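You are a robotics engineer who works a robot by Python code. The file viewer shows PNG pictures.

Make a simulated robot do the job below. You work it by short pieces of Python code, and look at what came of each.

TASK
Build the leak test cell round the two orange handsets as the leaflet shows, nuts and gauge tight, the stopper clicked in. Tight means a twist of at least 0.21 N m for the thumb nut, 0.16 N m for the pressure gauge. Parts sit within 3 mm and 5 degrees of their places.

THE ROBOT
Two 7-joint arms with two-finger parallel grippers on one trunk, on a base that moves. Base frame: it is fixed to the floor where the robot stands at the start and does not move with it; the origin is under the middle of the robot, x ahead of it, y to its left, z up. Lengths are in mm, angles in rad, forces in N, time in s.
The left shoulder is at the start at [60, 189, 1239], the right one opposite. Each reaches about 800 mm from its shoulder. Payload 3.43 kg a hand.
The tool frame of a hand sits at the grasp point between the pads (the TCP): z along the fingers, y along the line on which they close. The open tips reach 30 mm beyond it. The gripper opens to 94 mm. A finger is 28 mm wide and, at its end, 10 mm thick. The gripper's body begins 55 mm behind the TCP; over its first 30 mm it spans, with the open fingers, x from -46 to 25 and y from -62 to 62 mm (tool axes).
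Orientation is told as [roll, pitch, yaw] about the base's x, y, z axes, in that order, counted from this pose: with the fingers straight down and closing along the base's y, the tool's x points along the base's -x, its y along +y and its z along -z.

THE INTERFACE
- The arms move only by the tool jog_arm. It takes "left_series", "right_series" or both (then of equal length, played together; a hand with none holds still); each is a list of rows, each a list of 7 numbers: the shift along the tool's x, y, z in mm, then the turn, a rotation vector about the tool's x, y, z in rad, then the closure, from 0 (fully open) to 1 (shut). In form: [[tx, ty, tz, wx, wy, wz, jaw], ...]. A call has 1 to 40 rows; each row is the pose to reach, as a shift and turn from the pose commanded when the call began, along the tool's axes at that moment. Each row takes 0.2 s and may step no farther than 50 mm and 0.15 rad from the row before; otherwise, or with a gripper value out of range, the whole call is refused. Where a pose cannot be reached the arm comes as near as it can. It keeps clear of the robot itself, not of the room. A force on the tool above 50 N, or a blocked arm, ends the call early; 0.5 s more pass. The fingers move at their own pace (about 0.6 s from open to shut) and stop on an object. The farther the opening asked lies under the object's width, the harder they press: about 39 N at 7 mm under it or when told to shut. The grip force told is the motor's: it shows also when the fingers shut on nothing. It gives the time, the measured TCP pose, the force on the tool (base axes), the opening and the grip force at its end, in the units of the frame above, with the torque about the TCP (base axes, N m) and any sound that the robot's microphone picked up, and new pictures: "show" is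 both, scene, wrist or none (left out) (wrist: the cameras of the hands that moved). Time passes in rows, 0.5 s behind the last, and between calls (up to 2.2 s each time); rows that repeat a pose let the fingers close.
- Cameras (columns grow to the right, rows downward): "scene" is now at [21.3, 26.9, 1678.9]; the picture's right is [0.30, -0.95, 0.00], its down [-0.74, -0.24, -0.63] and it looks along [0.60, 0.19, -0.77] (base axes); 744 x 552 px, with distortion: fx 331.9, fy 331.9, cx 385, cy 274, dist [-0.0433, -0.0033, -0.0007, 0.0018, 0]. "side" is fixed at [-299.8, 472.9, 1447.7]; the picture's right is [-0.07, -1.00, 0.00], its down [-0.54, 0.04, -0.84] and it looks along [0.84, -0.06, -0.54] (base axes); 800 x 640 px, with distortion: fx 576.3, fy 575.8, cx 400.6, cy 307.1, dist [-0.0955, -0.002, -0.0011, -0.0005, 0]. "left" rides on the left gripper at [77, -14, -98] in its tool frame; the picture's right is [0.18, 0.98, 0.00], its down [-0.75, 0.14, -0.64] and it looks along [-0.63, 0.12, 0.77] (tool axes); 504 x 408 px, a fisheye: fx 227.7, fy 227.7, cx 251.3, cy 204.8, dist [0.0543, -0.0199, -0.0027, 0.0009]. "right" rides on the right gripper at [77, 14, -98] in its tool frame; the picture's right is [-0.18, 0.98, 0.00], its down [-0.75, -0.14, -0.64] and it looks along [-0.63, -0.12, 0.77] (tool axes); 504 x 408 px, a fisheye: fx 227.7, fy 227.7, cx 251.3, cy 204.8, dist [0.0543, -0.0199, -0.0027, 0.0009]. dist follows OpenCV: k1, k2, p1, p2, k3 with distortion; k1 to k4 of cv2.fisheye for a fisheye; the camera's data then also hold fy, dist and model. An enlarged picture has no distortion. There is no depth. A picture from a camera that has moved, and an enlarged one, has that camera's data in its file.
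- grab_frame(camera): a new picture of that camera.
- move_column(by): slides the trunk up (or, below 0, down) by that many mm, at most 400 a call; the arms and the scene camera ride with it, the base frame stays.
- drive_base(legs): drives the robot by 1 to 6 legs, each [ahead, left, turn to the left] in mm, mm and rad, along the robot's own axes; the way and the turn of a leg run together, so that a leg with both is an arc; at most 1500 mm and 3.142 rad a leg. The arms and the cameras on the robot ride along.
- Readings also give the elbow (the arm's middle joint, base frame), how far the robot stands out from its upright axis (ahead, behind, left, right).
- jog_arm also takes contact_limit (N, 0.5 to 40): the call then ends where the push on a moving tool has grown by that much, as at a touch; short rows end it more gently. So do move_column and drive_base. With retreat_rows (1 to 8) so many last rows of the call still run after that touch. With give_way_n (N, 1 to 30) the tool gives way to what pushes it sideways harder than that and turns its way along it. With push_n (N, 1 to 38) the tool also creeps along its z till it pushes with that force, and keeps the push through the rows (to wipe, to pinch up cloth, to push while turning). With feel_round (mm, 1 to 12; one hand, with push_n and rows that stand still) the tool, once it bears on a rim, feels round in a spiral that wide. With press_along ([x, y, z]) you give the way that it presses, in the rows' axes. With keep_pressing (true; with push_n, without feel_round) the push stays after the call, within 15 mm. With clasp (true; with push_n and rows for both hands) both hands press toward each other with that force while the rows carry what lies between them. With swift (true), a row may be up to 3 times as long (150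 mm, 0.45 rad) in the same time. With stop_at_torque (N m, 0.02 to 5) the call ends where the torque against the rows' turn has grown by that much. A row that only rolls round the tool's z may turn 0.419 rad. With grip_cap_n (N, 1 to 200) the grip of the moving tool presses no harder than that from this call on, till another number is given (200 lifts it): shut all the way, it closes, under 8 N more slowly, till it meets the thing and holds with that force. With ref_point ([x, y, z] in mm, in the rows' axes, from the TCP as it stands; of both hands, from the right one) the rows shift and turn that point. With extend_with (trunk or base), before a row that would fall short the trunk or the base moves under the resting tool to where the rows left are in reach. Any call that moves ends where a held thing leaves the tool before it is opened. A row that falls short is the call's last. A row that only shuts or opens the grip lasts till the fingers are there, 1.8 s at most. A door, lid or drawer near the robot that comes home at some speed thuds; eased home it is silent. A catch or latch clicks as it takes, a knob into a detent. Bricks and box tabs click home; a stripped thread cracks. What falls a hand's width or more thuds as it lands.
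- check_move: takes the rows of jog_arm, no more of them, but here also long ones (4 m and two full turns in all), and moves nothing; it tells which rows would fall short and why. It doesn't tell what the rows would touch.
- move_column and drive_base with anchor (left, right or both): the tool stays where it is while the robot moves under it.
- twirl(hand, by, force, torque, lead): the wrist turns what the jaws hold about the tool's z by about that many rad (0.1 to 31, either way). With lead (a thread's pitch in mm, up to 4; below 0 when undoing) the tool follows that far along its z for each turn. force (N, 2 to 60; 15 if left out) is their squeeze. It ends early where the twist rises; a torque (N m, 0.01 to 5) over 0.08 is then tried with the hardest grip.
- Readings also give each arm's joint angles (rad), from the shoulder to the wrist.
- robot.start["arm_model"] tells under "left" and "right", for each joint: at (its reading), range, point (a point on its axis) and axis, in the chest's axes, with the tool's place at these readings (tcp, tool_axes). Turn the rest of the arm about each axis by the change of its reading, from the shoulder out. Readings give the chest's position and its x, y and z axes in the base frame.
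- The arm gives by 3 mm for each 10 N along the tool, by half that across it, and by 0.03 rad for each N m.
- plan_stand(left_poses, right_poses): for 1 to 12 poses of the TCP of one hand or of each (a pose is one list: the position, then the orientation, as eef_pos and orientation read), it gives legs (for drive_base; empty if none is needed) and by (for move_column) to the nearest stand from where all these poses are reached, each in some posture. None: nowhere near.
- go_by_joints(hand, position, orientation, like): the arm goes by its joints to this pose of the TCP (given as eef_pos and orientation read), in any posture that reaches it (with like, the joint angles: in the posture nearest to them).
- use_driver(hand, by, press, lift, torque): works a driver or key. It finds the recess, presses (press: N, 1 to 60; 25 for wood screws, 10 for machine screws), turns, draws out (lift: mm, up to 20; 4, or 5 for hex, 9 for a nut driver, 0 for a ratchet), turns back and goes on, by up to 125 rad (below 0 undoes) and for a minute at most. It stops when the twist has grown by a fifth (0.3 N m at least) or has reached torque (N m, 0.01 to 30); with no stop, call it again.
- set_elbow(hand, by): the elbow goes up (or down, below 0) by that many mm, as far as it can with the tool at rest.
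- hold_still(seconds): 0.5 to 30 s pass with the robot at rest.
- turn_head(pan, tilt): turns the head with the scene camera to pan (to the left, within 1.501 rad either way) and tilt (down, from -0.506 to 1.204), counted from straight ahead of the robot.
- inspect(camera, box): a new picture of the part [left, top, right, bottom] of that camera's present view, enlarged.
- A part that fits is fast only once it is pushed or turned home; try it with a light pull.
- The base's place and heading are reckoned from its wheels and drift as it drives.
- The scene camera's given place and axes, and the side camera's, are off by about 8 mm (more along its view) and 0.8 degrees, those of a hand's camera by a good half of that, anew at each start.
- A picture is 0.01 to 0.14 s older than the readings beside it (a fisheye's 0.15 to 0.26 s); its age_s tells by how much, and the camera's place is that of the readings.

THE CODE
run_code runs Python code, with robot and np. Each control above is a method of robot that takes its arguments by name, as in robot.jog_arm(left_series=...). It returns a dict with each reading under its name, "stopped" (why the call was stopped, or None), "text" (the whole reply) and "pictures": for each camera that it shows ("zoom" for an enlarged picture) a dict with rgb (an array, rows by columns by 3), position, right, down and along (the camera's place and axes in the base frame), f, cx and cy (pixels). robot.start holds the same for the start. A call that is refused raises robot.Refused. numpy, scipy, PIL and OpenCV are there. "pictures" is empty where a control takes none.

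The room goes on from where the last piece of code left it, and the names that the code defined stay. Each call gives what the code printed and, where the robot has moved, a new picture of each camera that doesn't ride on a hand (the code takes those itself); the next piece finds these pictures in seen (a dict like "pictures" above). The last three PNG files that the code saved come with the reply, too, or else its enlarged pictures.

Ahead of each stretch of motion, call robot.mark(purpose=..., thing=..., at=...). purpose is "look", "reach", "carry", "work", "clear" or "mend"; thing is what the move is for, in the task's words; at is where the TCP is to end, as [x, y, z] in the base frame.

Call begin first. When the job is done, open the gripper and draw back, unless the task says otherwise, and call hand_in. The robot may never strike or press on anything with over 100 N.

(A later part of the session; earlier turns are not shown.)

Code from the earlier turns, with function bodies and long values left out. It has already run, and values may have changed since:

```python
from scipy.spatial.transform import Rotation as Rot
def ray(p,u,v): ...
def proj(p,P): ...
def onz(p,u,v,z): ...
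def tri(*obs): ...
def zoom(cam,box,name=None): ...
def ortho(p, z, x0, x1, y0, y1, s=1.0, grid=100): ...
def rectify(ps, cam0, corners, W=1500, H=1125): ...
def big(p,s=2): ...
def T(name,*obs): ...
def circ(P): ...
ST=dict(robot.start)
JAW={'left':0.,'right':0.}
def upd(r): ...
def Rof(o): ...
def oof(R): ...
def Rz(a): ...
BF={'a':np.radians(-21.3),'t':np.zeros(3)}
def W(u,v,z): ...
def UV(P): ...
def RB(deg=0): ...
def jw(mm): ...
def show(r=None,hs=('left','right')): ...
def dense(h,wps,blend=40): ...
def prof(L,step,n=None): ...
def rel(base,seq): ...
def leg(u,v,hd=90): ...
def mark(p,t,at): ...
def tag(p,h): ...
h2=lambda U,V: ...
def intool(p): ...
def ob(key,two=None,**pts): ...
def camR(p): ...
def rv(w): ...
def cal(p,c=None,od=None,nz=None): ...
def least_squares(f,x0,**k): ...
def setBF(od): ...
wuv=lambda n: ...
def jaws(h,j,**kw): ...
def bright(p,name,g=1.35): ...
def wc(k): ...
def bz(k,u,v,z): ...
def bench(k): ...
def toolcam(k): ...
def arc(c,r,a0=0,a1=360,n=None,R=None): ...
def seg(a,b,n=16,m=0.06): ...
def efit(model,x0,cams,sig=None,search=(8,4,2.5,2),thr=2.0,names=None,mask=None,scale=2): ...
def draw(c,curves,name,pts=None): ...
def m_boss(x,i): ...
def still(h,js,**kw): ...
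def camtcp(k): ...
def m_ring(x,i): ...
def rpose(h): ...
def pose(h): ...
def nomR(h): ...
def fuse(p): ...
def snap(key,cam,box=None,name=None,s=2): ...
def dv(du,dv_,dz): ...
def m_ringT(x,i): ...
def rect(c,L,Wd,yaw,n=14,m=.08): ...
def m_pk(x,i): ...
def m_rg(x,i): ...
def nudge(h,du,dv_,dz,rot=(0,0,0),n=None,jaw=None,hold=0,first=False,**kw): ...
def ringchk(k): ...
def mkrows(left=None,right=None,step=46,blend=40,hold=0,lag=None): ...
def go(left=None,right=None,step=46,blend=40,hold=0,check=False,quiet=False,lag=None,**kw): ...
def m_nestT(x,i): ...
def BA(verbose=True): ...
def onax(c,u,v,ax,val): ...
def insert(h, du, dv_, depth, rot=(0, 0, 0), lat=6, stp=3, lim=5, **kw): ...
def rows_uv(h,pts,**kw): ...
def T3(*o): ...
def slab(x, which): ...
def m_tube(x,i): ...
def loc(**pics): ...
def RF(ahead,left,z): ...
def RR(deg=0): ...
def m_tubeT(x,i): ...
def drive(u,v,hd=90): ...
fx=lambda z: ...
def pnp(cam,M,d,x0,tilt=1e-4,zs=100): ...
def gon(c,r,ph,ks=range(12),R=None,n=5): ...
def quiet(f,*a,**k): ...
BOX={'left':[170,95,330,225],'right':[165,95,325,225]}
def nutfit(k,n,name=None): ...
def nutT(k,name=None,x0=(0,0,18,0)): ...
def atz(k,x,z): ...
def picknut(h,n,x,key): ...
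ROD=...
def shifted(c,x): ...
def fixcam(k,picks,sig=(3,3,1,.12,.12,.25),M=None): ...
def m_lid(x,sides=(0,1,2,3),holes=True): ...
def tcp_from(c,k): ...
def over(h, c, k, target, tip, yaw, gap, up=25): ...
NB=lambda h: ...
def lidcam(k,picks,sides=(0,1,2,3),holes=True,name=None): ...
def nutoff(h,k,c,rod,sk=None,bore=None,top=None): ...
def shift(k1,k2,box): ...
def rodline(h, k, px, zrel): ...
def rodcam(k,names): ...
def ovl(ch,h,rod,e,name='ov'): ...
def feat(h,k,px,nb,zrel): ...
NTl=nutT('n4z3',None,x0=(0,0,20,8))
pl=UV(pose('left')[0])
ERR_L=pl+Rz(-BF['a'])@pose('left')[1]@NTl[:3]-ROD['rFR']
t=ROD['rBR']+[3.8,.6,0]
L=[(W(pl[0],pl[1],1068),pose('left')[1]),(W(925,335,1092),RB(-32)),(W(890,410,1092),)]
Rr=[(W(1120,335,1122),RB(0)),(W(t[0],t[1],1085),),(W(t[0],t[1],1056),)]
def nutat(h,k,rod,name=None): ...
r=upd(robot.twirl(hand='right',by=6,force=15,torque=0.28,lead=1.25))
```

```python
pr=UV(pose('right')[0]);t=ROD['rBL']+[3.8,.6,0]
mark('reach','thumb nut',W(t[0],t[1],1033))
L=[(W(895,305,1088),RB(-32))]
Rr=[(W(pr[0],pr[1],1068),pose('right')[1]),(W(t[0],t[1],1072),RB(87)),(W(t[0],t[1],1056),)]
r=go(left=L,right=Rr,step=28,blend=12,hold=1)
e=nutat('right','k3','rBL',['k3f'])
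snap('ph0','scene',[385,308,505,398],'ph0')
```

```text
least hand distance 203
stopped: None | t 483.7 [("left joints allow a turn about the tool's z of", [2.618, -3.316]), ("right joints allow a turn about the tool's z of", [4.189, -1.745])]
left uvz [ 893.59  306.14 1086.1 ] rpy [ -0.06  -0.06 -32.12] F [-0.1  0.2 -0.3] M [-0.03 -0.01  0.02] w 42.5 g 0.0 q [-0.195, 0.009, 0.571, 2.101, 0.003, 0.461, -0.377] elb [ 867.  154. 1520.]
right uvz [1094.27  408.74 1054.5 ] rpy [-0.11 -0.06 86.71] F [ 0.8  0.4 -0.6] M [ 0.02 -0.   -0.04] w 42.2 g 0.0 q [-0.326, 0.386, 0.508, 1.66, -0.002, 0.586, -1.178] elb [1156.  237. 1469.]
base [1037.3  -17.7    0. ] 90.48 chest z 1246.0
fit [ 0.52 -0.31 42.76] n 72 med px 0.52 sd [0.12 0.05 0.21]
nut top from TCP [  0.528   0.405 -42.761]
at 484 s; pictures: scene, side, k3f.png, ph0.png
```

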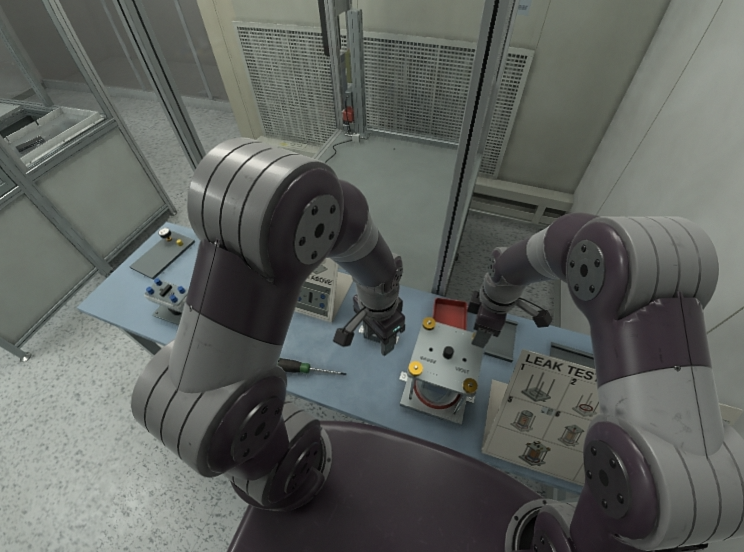

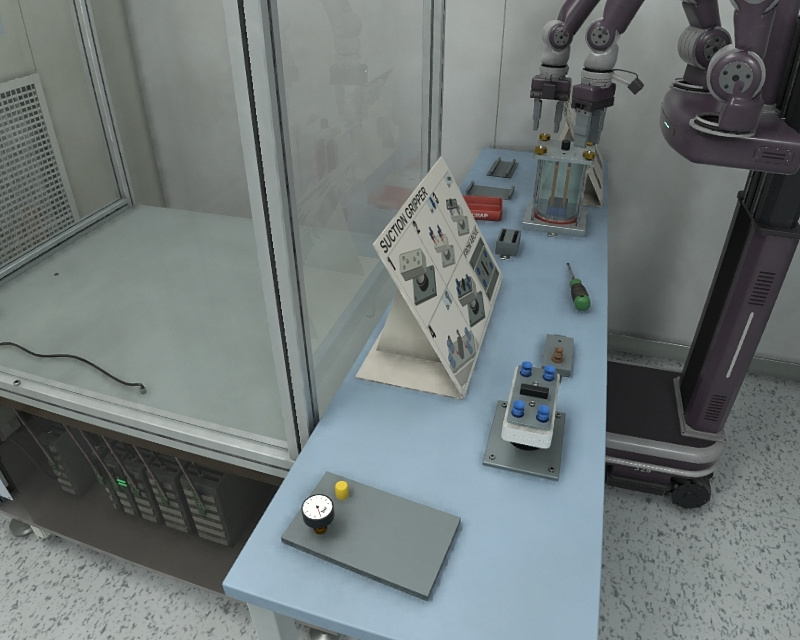

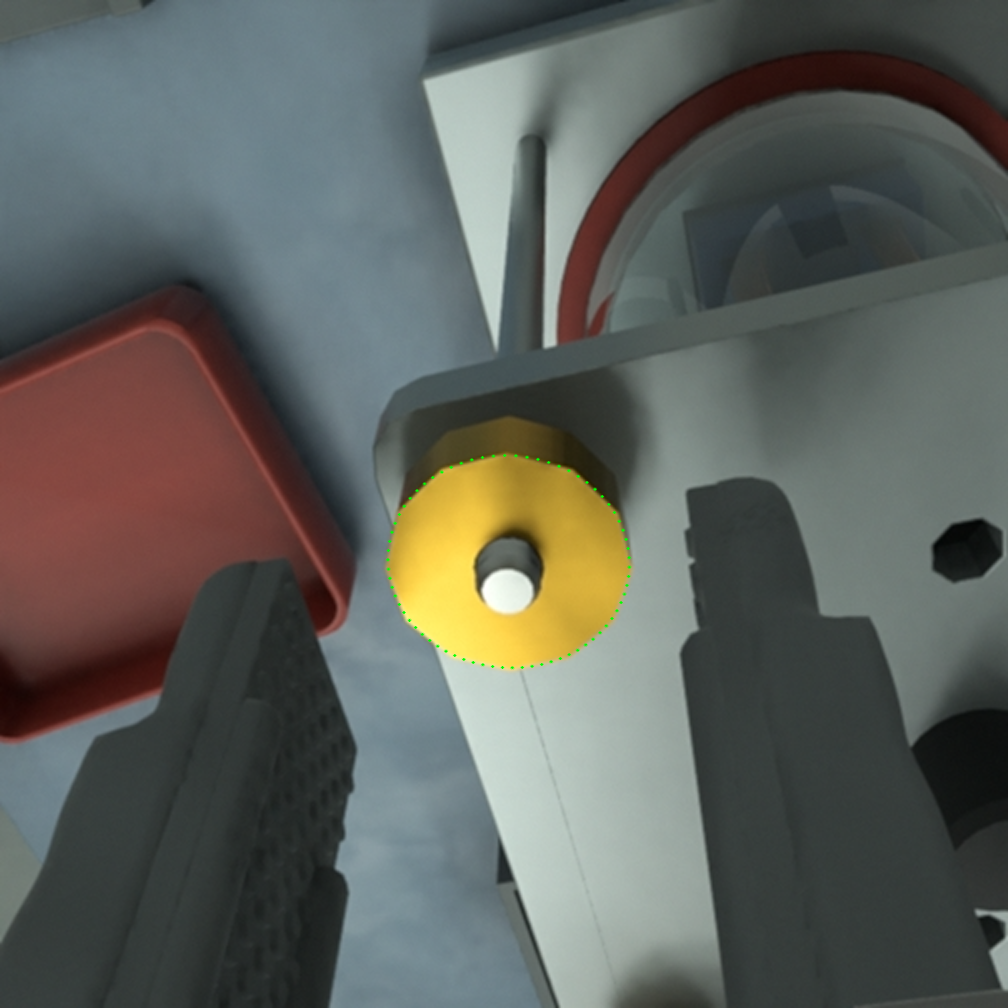

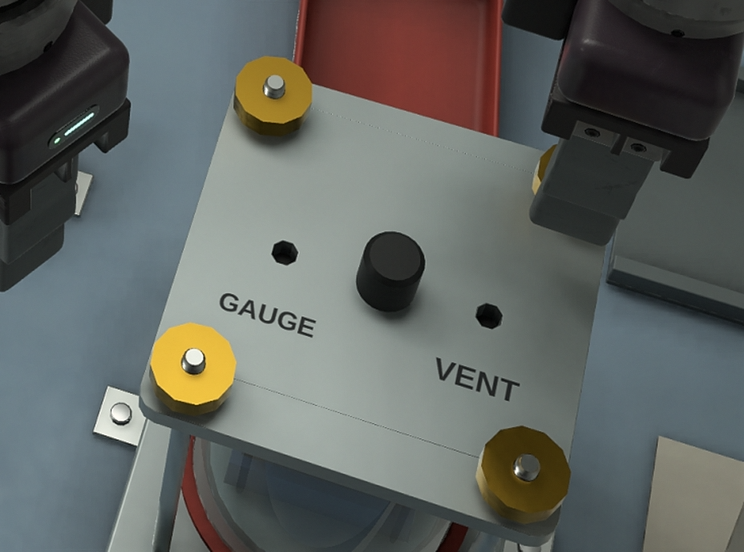

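```python
def retight(h,e,tq=0.28,stp=0.05,n=36):
    r=nudge(h,e[0]*.7,e[1]*.7,e[2]+19,n=3,first=True,jaw=jw(37));assert r['stopped'] is None
    mark('work','thumb nut',pose(h)[0]);jaws(h,1.0);R1=pose(h)[1]
    r=upd(robot.jog_arm(**{h+'_series':[[0,0,0,0,0,stp*i,1.0] for i in range(1,n+1)]},stop_at_torque=tq));show(r,[h])
    print('turned',Rot.from_matrix(R1.T@pose(h)[1]).as_rotvec().round(3));return r
r=retight('right',e)
snap('k3b','right',BOX['right'],'k3b')
```

```text
stopped: None | t 484.8 [("right joints allow a turn about the tool's z of", [4.189, -1.745])]
right uvz [1094.78  408.5  1031.8 ] rpy [-0.11 -0.06 86.71] F [-0.9  0.4  0.2] M [-0.02 -0.01 -0.02] w 37.4 g 0.1 q [-0.328, 0.436, 0.532, 1.641, -0.002, 0.531, -1.176] elb [1148.  247. 1451.]
base [1037.3  -17.7    0. ] 90.48 chest z 1246.0
stopped: None | t 485.9 [('left_mean force', [0.17, 0.08, -0.18]), ('right_mean force', [0.31, 0.84, -0.11]), ("right joints allow a turn about the tool's z of", [4.189, -1.745])]
right uvz [1094.87  408.85 1031.9 ] rpy [-0.11 -0.06 86.82] F [-0.1  1.8 -0.1] M [ 0.   -0.01  0.01] w 28.4 g 38.7 q [-0.328, 0.435, 0.534, 1.641, -0.002, 0.529, -1.176] elb [1151.  248. 1453.]
base [1037.3  -17.7    0. ] 90.48 chest z 1246.6
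stopped: stopped in row 5 (right hand): the torque grew by the amount asked; the commanded pose is now the measured one | t 488.3 [("right joints allow a turn about the tool's z of", [3.84, -1.92]), ('stopped in row 5 (right hand)', 'the torque grew by the amount asked; the commanded pose is now the measured one')]
right uvz [1094.93  408.97 1031.9 ] rpy [-0.06  0.   75.76] F [ 0.7 -0.5  0.2] M [ 0.14 -0.   -0.05] w 28.4 g 38.5 q [-0.328, 0.436, 0.532, 1.639, -0.002, 0.531, -0.983] elb [1149.  249. 1451.]
base [1037.3  -17.8    0. ] 90.48 chest z 1246.7
turned [-0.001  0.001  0.193]
at 488 s; pictures: scene, side, k3b.png
```

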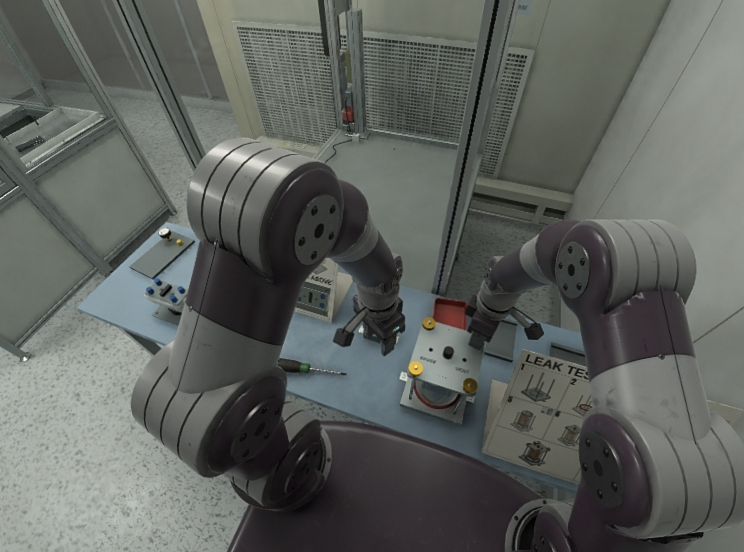

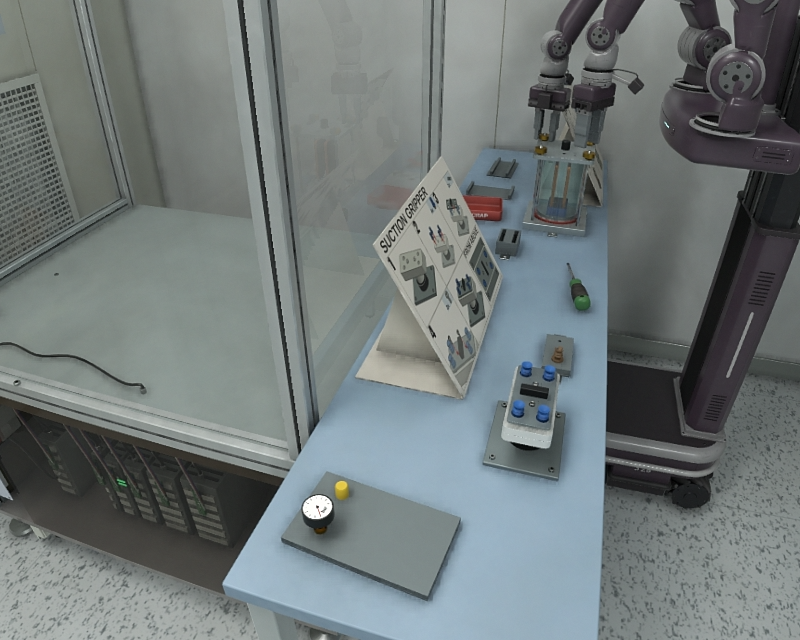

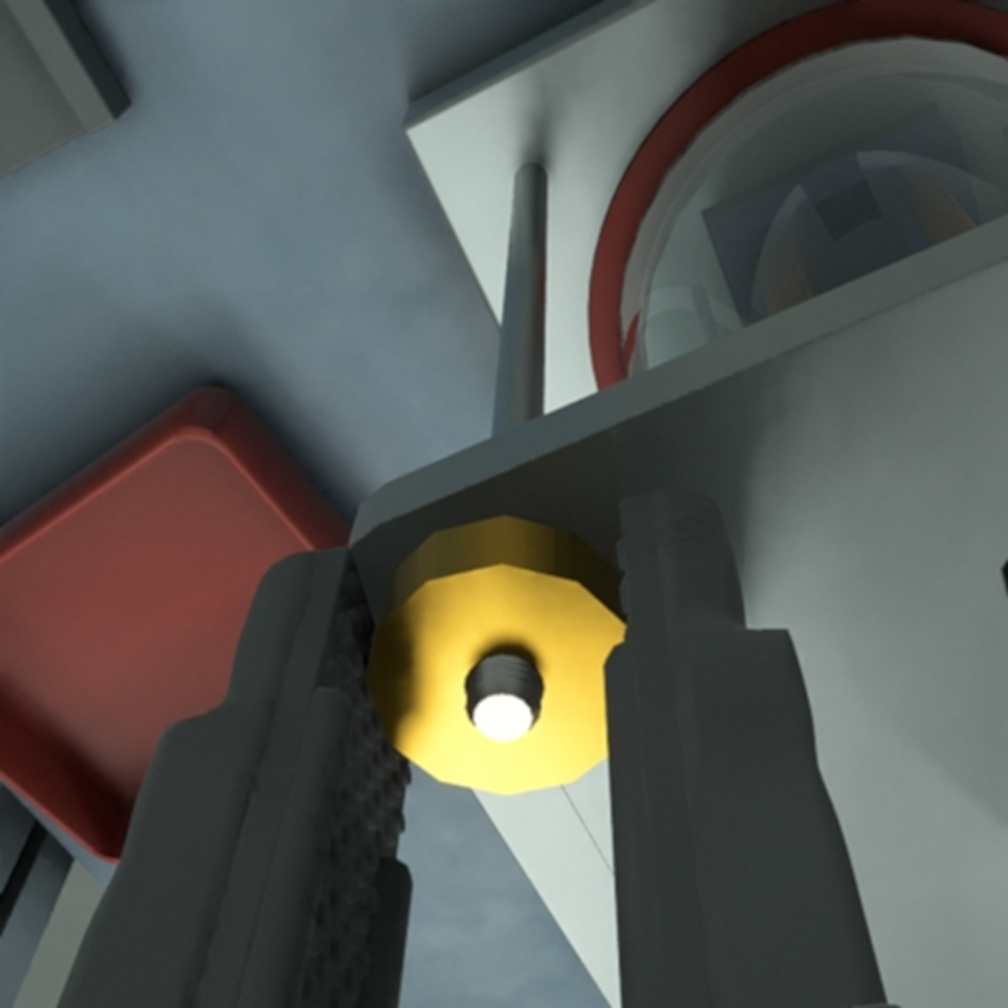

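```python
a0=nutT('k3b',None,x0=(0,0,18,0));a00=efit(lambda x,i:gon(x[:3],14.58,x[3]),[.5,-.3,42.7,0],[toolcam('k3')],search=(7,4,3,2))
def turnto(h,tq,stp=0.025,n=30):
    R1=pose(h)[1];r=upd(robot.jog_arm(**{h+'_series':[[0,0,0,0,0,stp*i,1.0] for i in range(1,n+1)]},stop_at_torque=tq));show(r,[h])
    print('turned',Rot.from_matrix(R1.T@pose(h)[1]).as_rotvec().round(3));return r
r=turnto('right',0.33)
snap('k3c','right',BOX['right']);a1=nutT('k3c',None,x0=a0)
```

```text
fit [ 1.39  0.15 16.07 -4.07] n 61 med px 0.25 sd [0.11 0.05 0.17 0.7 ]
fit [ 0.99 -0.21 41.97 -4.33] n 59 med px 0.13 sd [0.1  0.04 0.18 0.61]
stopped: stopped in row 3 (right hand): the torque grew by the amount asked; the commanded pose is now the measured one | t 489.4 [("right joints allow a turn about the tool's z of", [3.84, -1.92]), ('stopped in row 3 (right hand)', 'the torque grew by the amount asked; the commanded pose is now the measured one')]
right uvz [1094.93  408.97 1031.9 ] rpy [-0.06  0.11 74.22] F [-0.1  0.5  0.2] M [-0.06  0.01 -0.06] w 28.1 g 38.9 q [-0.328, 0.438, 0.532, 1.637, -0.002, 0.534, -0.958] elb [1151.  251. 1452.]
base [1037.3  -17.7    0. ] 90.48 chest z 1246.7
turned [0.    0.001 0.025]
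fit [ 1.38  0.2  15.97 -3.74] n 59 med px 0.23 sd [0.11 0.05 0.17 0.7 ]
at 489 s; pictures: scene, side, 386_zoom.png
```

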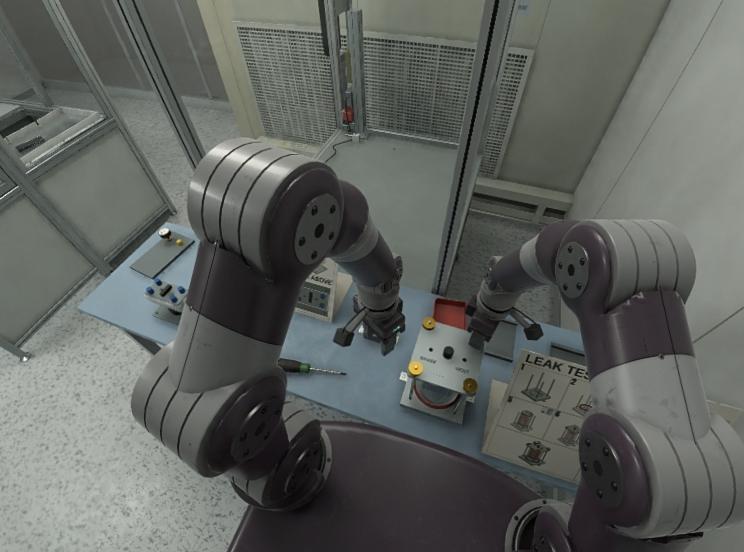

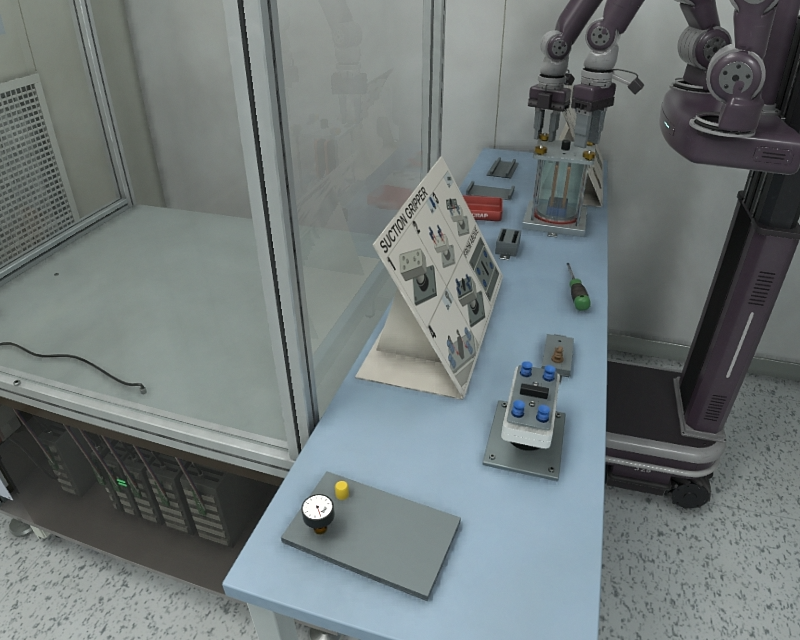

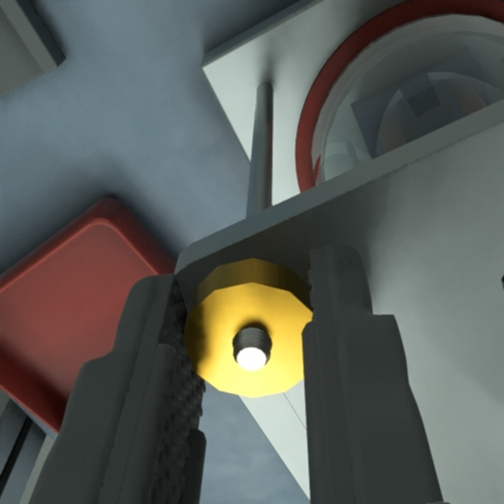

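```python
pr=UV(pose('right')[0]);t=ROD['rFR']+[4.3,1.1,0]
mark('clear','thumb nut',W(1160,385,1118));jaws('right',jw(42))
mark('reach','thumb nut',W(t[0],t[1],1034))
L=[(W(t[0]-4,t[1],1076),RB(-32)),(W(t[0],t[1],1057),)]
Rr=[(W(pr[0],pr[1],1080),pose('right')[1]),(W(1125,398,1112),),(W(1160,385,1118),RB(60))]
r=go(left=L,right=Rr,step=28,blend=12,hold=1,lag=dict(left=2))
e=nutat('left','k4','rFR',['k4f'])
```

```text
stopped: None | t 489.9 [('left_mean force', [0.33, 0.07, -0.08]), ('right_mean force', [0.13, -0.24, 0.06]), ("right joints allow a turn about the tool's z of", [3.84, -1.92])]
right uvz [1094.99  409.1  1032.1 ] rpy [-0.06  0.11 74.22] F [ 0.2 -0.2  0.6] M [-0.02  0.02 -0.04] w 42.2 g 0.0 q [-0.326, 0.438, 0.532, 1.637, -0.002, 0.536, -0.958] elb [1150.  251. 1452.]
base [1037.3  -17.7    0. ] 90.48 chest z 1246.7
least hand distance 197
stopped: None | t 492.3 [("left joints allow a turn about the tool's z of", [2.793, -2.967]), ("right joints allow a turn about the tool's z of", [3.84, -2.094])]
left uvz [ 979.95  293.88 1057.7 ] rpy [ -0.06  -0.06 -32.12] F [ 0.5 -0.5  0.7] M [ 0.02  0.02 -0.01] w 42.5 g 0.1 q [-0.501, 0.12, 0.607, 2.023, 0.003, 0.391, -0.072] elb [ 915.  175. 1499.]
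right uvz [1161.52  383.39 1115.2 ] rpy [-0.06 -0.17 60.06] F [-0.3  0.5 -0.7] M [ 0.02  0.01 -0.02] w 42.2 g 0.1 q [-0.171, 0.159, 0.482, 1.824, 0.002, 0.674, -0.869] elb [1195.  188. 1512.]
base [1037.3  -17.7    0. ] 90.48 chest z 1246.2
fit [-0.87  0.92 45.64] n 72 med px 0.46 sd [0.12 0.04 0.22]
nut top from TCP [ -0.263   1.2   -45.643]
at 492 s; pictures: scene, side, k4f.png
```

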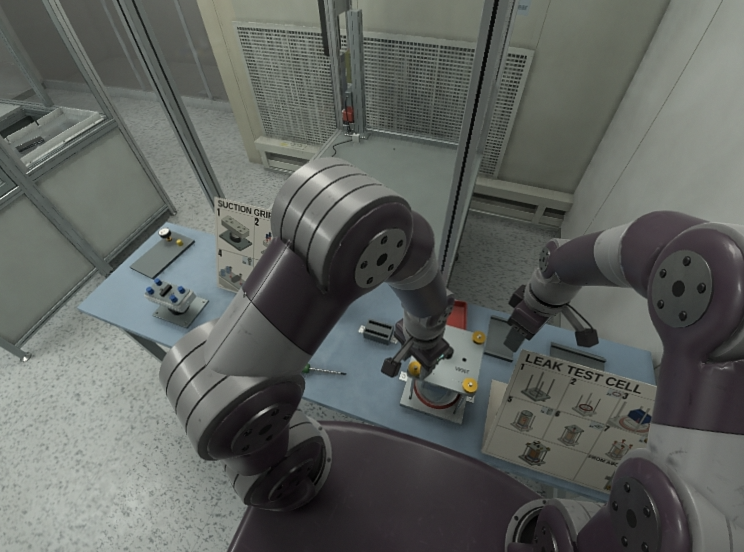

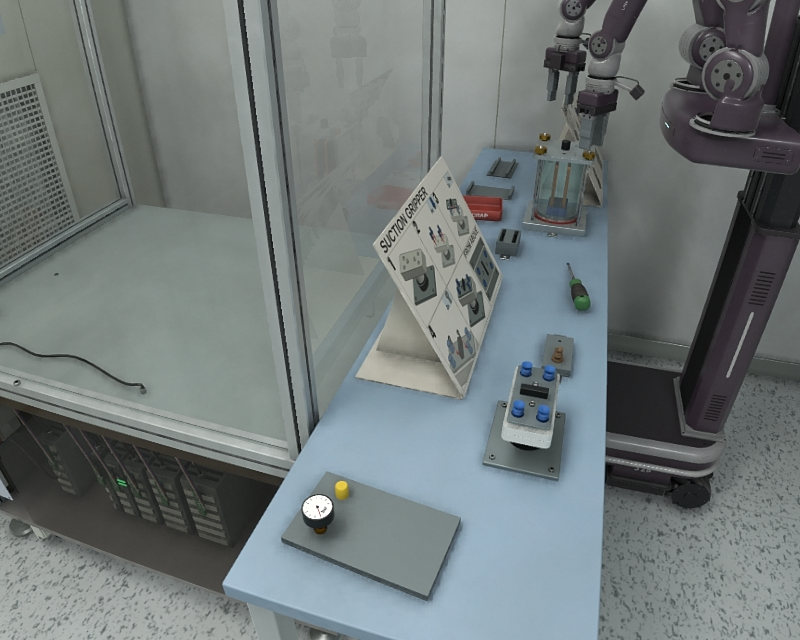

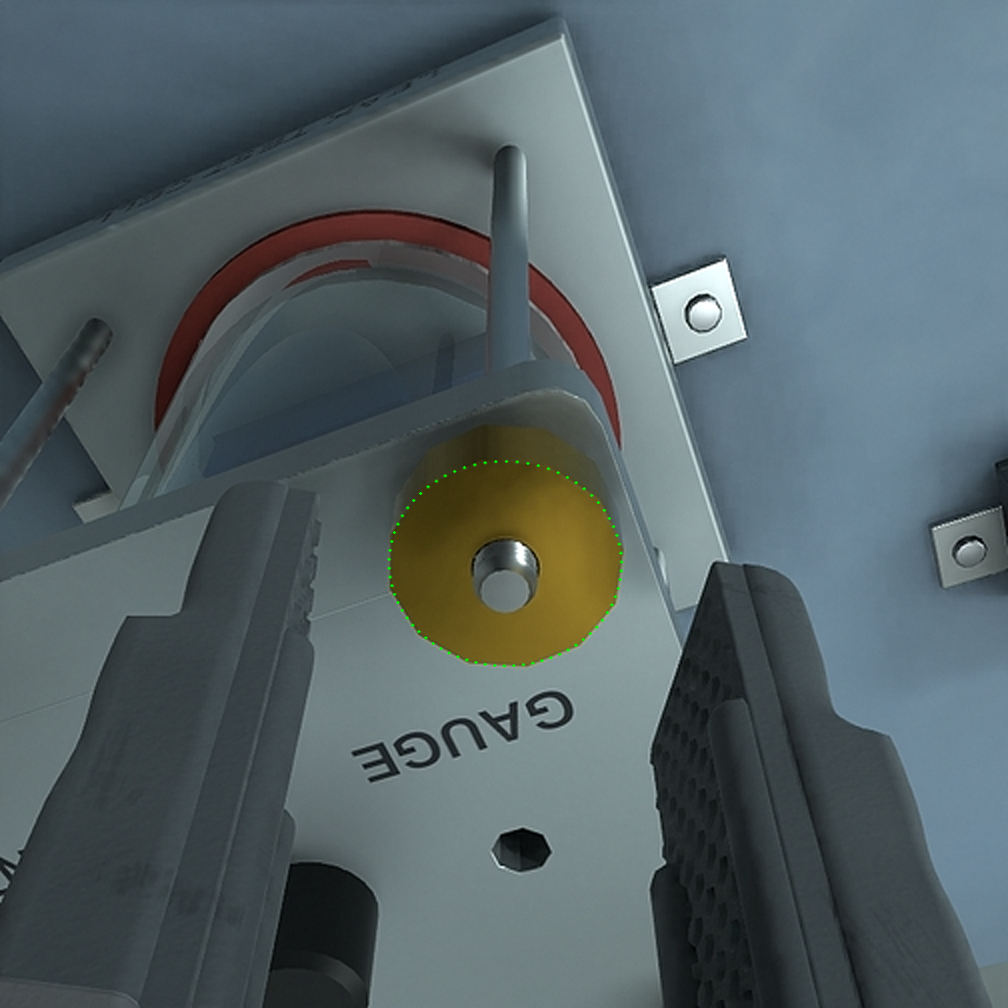

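```python
r=retight('left',e*[1,.6,1]+[0,0,2],tq=0.32,stp=0.03,n=36)
snap('k4b','left',BOX['left'],'k4b');a1=nutT('k4b',None,x0=(0,0,19,-7));a00=efit(lambda x,i:gon(x[:3],14.58,x[3]),[-.8,.9,45.6,-7],[toolcam('k4')],search=(7,4,3,2))
```

```text
stopped: None | t 493.4 [("left joints allow a turn about the tool's z of", [2.793, -2.967])]
left uvz [ 978.54  293.06 1033.5 ] rpy [ -0.06   0.06 -32.12] F [ 0.1 -0.3  0.2] M [-0.03  0.03  0.01] w 36.3 g 0.0 q [-0.497, 0.175, 0.649, 2.002, 0.005, 0.316, -0.079] elb [ 923.  188. 1484.]
base [1037.3  -17.7    0. ] 90.48 chest z 1246.2
stopped: None | t 493.9 [('left_mean force', [-0.52, 0.76, -0.12]), ('right_mean force', [-0.13, 0.35, -0.27]), ("left joints allow a turn about the tool's z of", [2.793, -2.967])]
left uvz [ 978.31  293.41 1033.6 ] rpy [ -0.06   0.06 -32.12] F [-1.6  0.8 -0.6] M [0.01 0.01 0.01] w 28.6 g 39.4 q [-0.497, 0.175, 0.649, 2.0, 0.003, 0.319, -0.075] elb [ 923.  188. 1484.]
base [1037.2  -17.7    0. ] 90.48 chest z 1246.2
stopped: stopped in row 11 (left hand): the torque grew by the amount asked; the commanded pose is now the measured one | t 499.1 [("left joints allow a turn about the tool's z of", [2.618, -3.316]), ('stopped in row 11 (left hand)', 'the torque grew by the amount asked; the commanded pose is now the measured one')]
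left uvz [ 978.53  291.89 1032.4 ] rpy [ -0.06   0.23 -48.85] F [-1.  -1.2  0.6] M [-0.03  0.01  0.02] w 28.6 g 38.6 q [-0.496, 0.176, 0.648, 1.998, 0.002, 0.323, -0.365] elb [ 923.  188. 1484.]
base [1037.3  -17.7    0. ] 90.48 chest z 1246.2
turned [-0.001  0.003  0.292]
fit [-0.49 -0.19 19.54 -6.58] n 63 med px 0.08 sd [0.11 0.03 0.16 0.65]
fit [-0.15  0.79 44.4  -6.47] n 60 med px 0.04 sd [0.1  0.03 0.17 0.57]
at 499 s; pictures: scene, side, k4b.png
```

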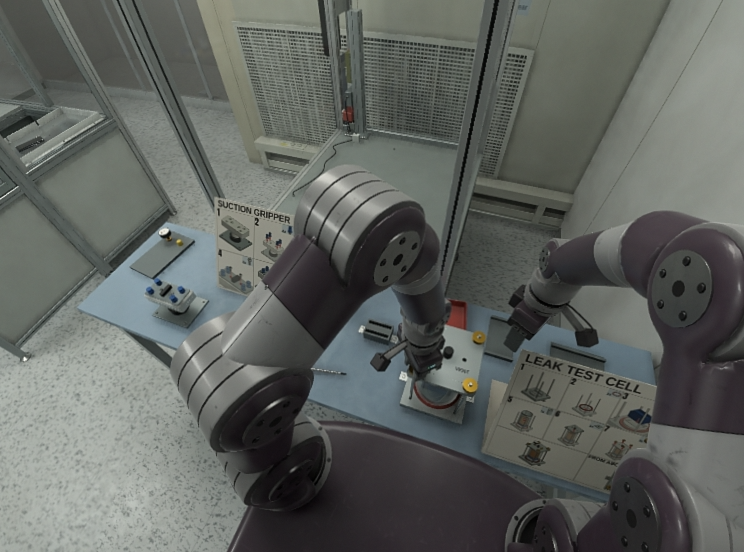

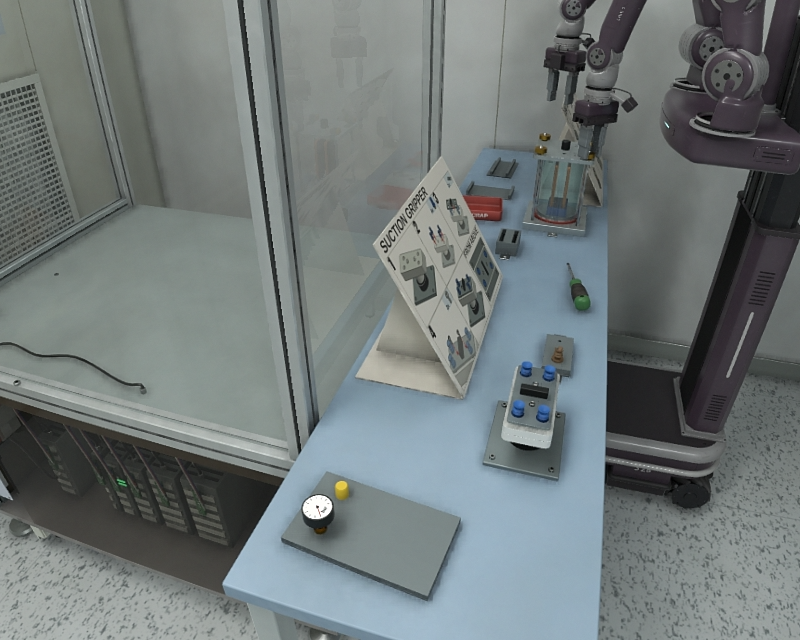

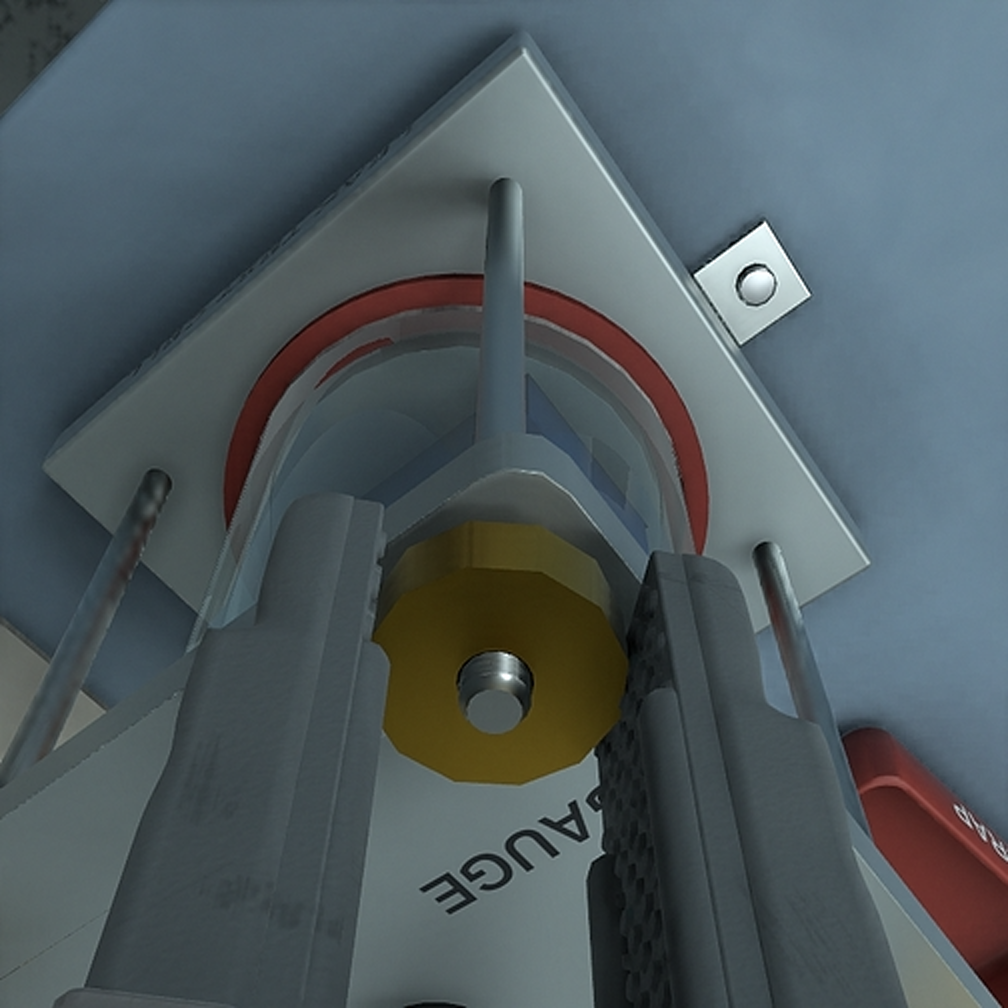

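```python
pl=UV(pose('left')[0]);t=ROD['rBR']+[4.0,.6,0]
mark('clear','thumb nut',W(930,415,1082));jaws('left',jw(42))
mark('reach','thumb nut',W(t[0],t[1],1033))
L=[(W(pl[0],pl[1],1066),pose('left')[1]),(W(935,345,1082),),(W(930,415,1082),RB(-40))]
Rr=[(W(1115,320,1110),RB(60)),(W(t[0],t[1],1080),),(W(t[0],t[1],1056),)]
r=go(left=L,right=Rr,step=28,blend=12,hold=1,lag=dict(right=2))
e=nutat('right','k5','rBR',['k5f'])
```

```text
stopped: None | t 499.8 [('left_mean force', [-0.4, -0.46, -0.33]), ('right_mean force', [0.17, 0.11, -0.18]), ("left joints allow a turn about the tool's z of", [2.618, -3.316])]
left uvz [ 979.91  293.98 1035.2 ] rpy [ -0.17   0.29 -48.85] F [-0.2 -0.3 -0.1] M [-0.01 -0.01  0.  ] w 42.4 g 0.0 q [-0.497, 0.178, 0.646, 1.997, 0.002, 0.325, -0.367] elb [ 923.  188. 1484.]
base [1037.3  -17.7    0. ] 90.48 chest z 1246.2
least hand distance 189
stopped: None | t 502.2 [("left joints allow a turn about the tool's z of", [2.443, -3.491]), ("right joints allow a turn about the tool's z of", [3.491, -2.443])]
left uvz [ 927.87  414.39 1082.7 ] rpy [  0.    -0.17 -40.09] F [-1.3 -0.2  0. ] M [-0.02  0.    0.01] w 42.4 g 0.0 q [-0.23, 0.339, 0.461, 1.696, -0.002, 0.641, -0.476] elb [ 885.  225. 1482.]
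right uvz [1093.86  293.38 1057.4 ] rpy [-0.17 -0.11 60.06] F [ 0.7  0.6 -0.4] M [ 0.01  0.01 -0.02] w 42.2 g 0.1 q [-0.466, 0.087, 0.648, 2.025, -0.003, 0.377, -0.571] elb [1153.  175. 1502.]
base [1037.3  -17.7    0. ] 90.48 chest z 1246.2
fit [ 0.56  0.18 44.03] n 71 med px 0.41 sd [0.12 0.04 0.21]
nut top from TCP [  0.352  -0.309 -44.03 ]
at 502 s; pictures: scene, side, k5f.png
```

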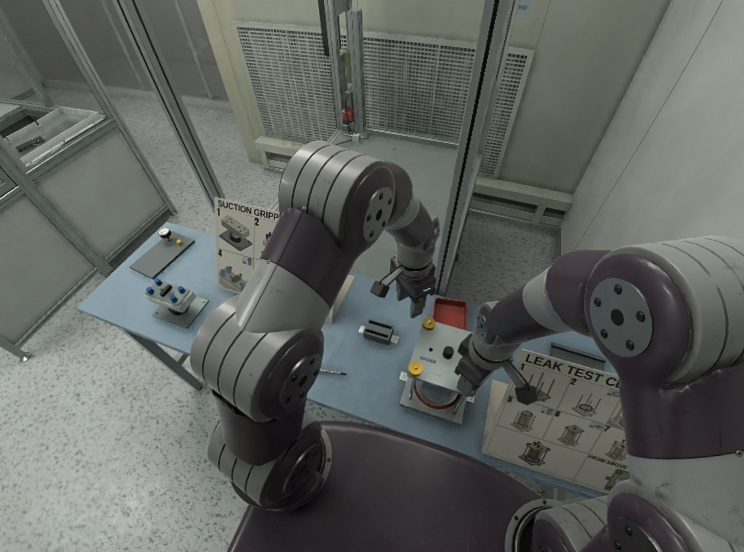

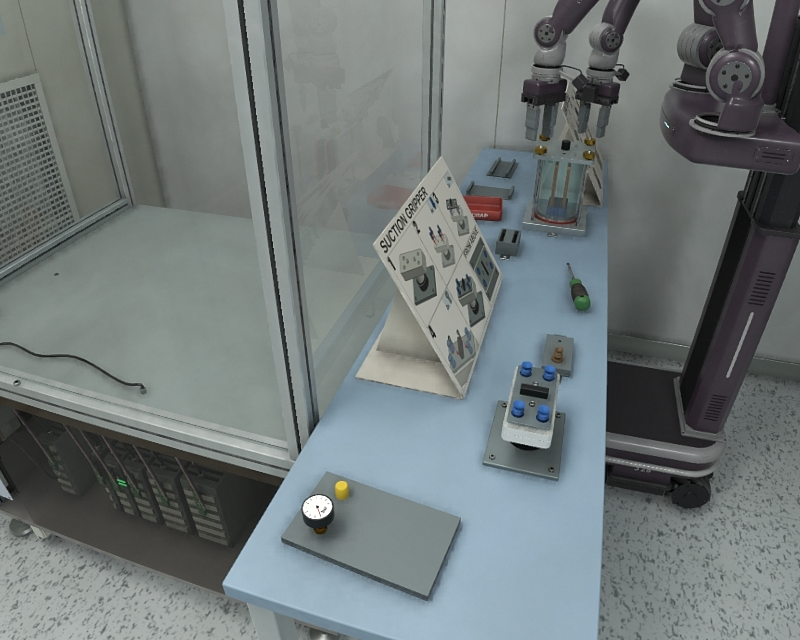

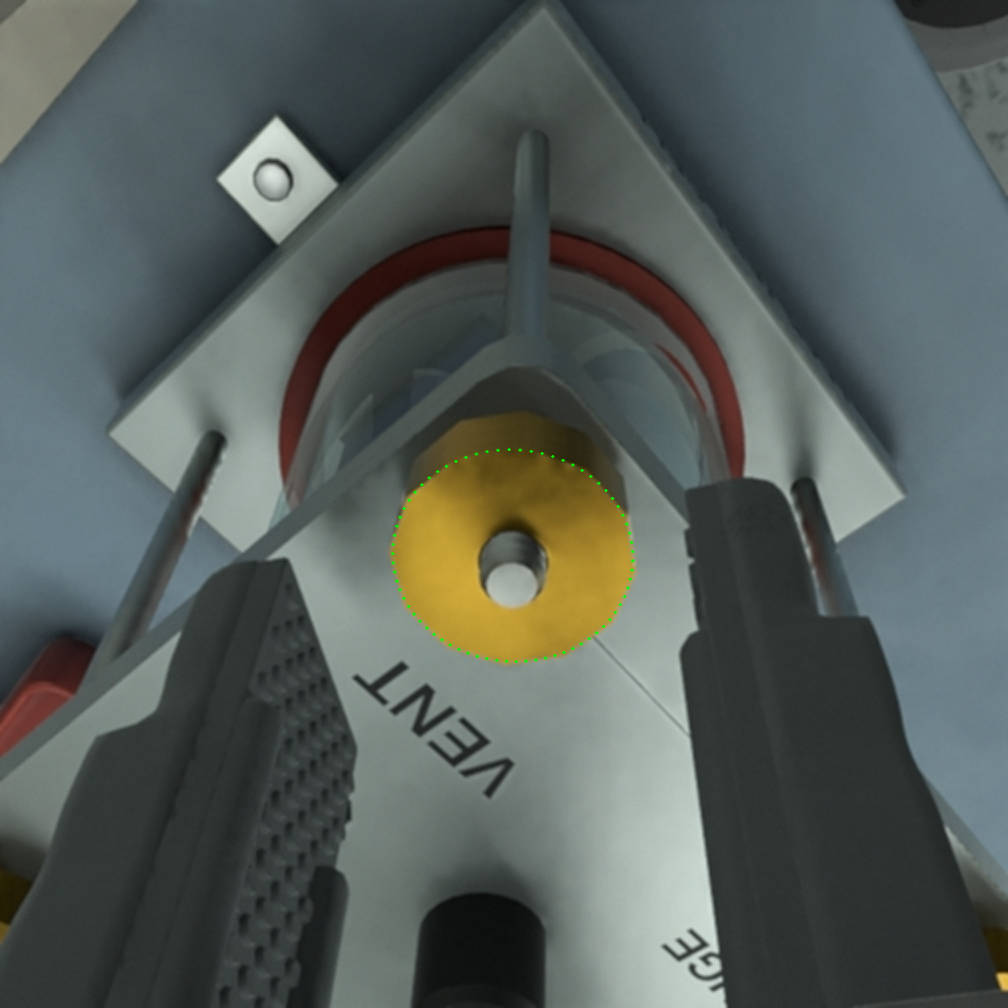

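```python
r=retight('right',e+[0,0,2],tq=0.32,stp=0.03,n=36)
snap('k5b','right',BOX['right'],'k5b');a1=nutT('k5b',None,x0=(0,0,19,4));a00=efit(lambda x,i:gon(x[:3],14.58,x[3]),[.5,.2,44,4],[toolcam('k5')],search=(7,4,3,2))
```

```text
stopped: None | t 503.2 [("right joints allow a turn about the tool's z of", [3.491, -2.443])]
right uvz [1095.26  294.2  1032.7 ] rpy [-0.06 -0.11 60.06] F [0.3 0.  0.6] M [-0.02  0.02 -0.03] w 37.1 g 0.1 q [-0.464, 0.143, 0.688, 2.0, -0.003, 0.307, -0.574] elb [1151.  187. 1488.]
base [1037.3  -17.7    0. ] 90.48 chest z 1245.5
stopped: None | t 503.8 [('left_mean force', [-0.2, 0.15, 0.2]), ('right_mean force', [-0.08, -1.35, 0.12]), ("right joints allow a turn about the tool's z of", [3.491, -2.443])]
right uvz [1094.19  292.43 1033.7 ] rpy [ 0.    0.   60.06] F [ 0.9 -3.   0.5] M [-0.05  0.   -0.04] w 27.8 g 38.5 q [-0.466, 0.143, 0.686, 2.0, -0.003, 0.311, -0.571] elb [1151.  187. 1488.]
base [1037.3  -17.8    0. ] 90.48 chest z 1247.0
stopped: stopped in row 13 (right hand): the torque grew by the amount asked; the commanded pose is now the measured one | t 509.9 [("right joints allow a turn about the tool's z of", [3.142, -2.793]), ('stopped in row 13 (right hand)', 'the torque grew by the amount asked; the commanded pose is now the measured one')]
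right uvz [1093.85  293.69 1033.3 ] rpy [-0.11  0.11 39.15] F [-0.6  0.1  0.5] M [-0.18 -0.07 -0.19] w 26.9 g 39.3 q [-0.468, 0.145, 0.686, 1.998, -0.01, 0.314, -0.201] elb [1146.  186. 1485.]
base [1037.3  -17.7    0. ] 90.48 chest z 1246.6
turned [0.002 0.002 0.365]
fit [ 1.03  0.   19.45 -7.17] n 61 med px 0.15 sd [0.11 0.05 0.18 0.69]
fit [ 1.23  0.36 42.83  0.74] n 60 med px 0.11 sd [0.1  0.04 0.17 0.59]
at 510 s; pictures: scene, side, k5b.png
```

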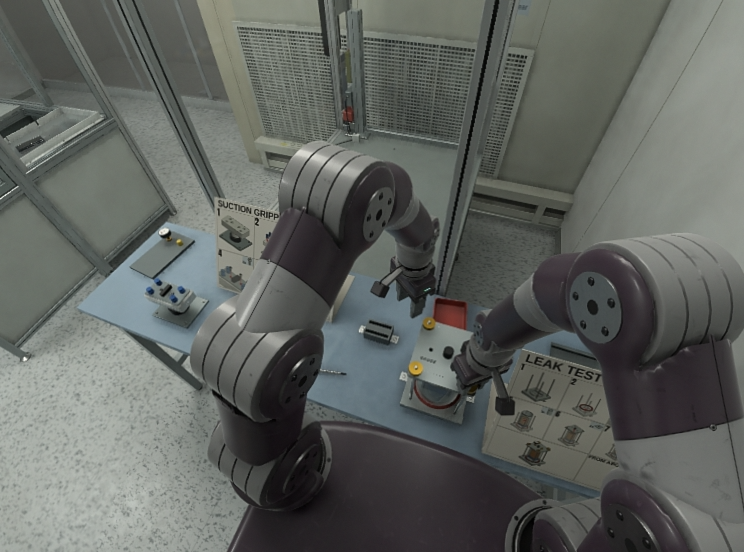

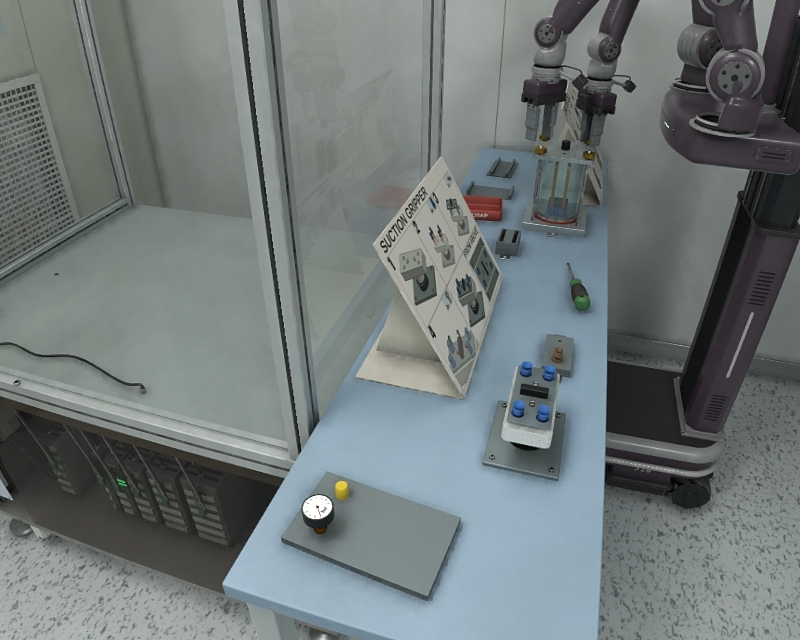

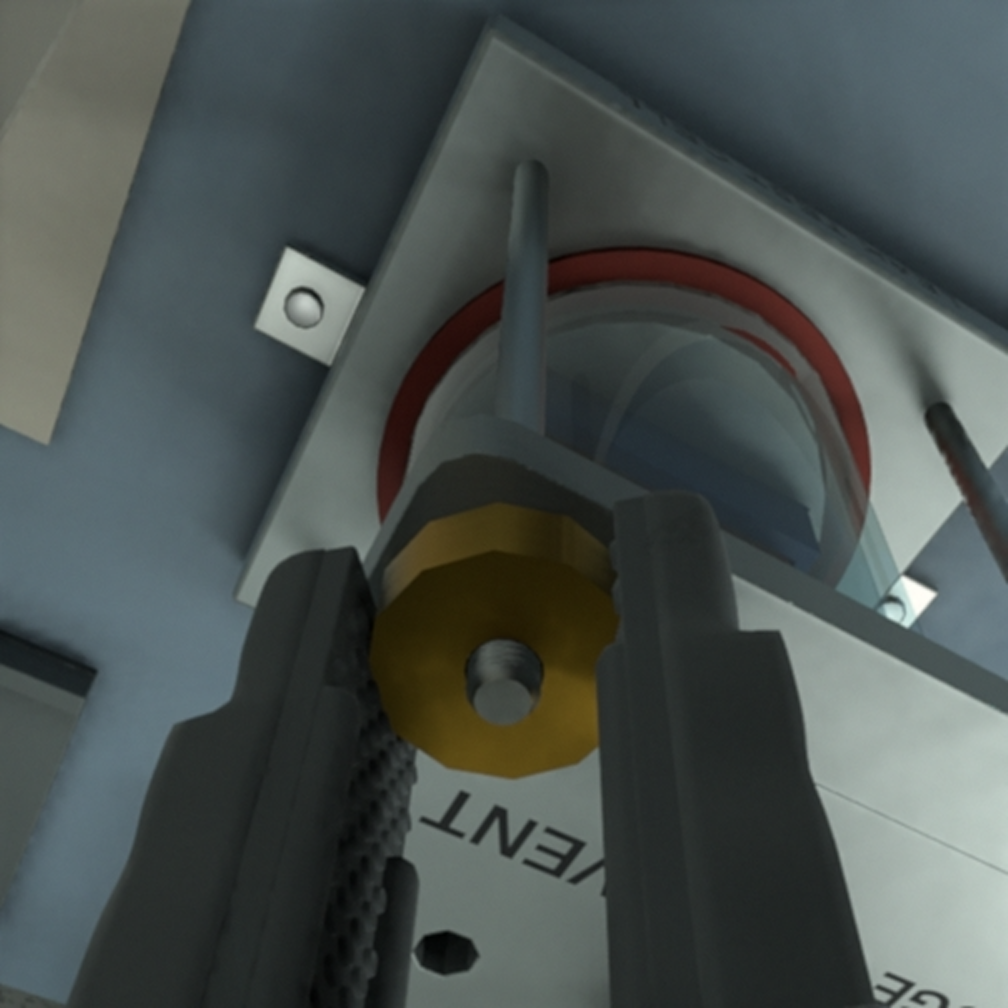

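```python
pr=UV(pose('right')[0]);t=ROD['rFL']+[3.8,1.0,0]
mark('clear','thumb nut',W(1185,345,1128));jaws('right',jw(42))
mark('reach','thumb nut',W(t[0],t[1],1034))
L=[(W(t[0]-4,t[1],1076),RB(-40)),(W(t[0],t[1],1057),)]
Rr=[(W(pr[0],pr[1],1080),pose('right')[1]),(W(1125,305,1118),),(W(1185,345,1128),RB(20))]
r=go(left=L,right=Rr,step=28,blend=12,hold=1,lag=dict(left=3))
e=nutat('left','k6','rFL',['k6f'])
```

```text
stopped: None | t 510.5 [('left_mean force', [-0.2, -0.09, 0.27]), ('right_mean force', [-0.35, 0.16, -0.38]), ("right joints allow a turn about the tool's z of", [3.142, -2.793])]
right uvz [1094.1   293.89 1033.7 ] rpy [ 0.    0.29 39.84] F [-0.1  0.1 -0.9] M [ 0.    0.   -0.03] w 42.1 g 0.0 q [-0.468, 0.145, 0.684, 1.998, -0.009, 0.316, -0.209] elb [1146.  186. 1485.]
base [1037.3  -17.7    0. ] 90.48 chest z 1246.6
least hand distance 196
stopped: None | t 513.6 [("left joints allow a turn about the tool's z of", [2.618, -3.316]), ("right joints allow a turn about the tool's z of", [3.142, -2.793])]
left uvz [ 981.02  407.68 1056.2 ] rpy [  0.    -0.17 -40.09] F [0.4 0.3 0. ] M [-0.02 -0.02  0.  ] w 42.4 g 0.1 q [-0.363, 0.412, 0.48, 1.649, -0.003, 0.595, -0.34] elb [ 915.  236. 1465.]
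right uvz [1184.16  343.48 1127.4 ] rpy [ 0.   -0.4  19.84] F [0.  0.2 0.2] M [-0.01 -0.01  0.  ] w 42.1 g 0.1 q [-0.119, 0.007, 0.497, 1.986, 0.003, 0.644, -0.223] elb [1207.  147. 1529.]
base [1037.3  -17.7    0. ] 90.48 chest z 1247.0
fit [-0.51  1.4  43.49] n 71 med px 0.42 sd [0.12 0.04 0.2 ]
nut top from TCP [ -0.689   1.421 -43.491]
at 514 s; pictures: scene, side, k6f.png
```

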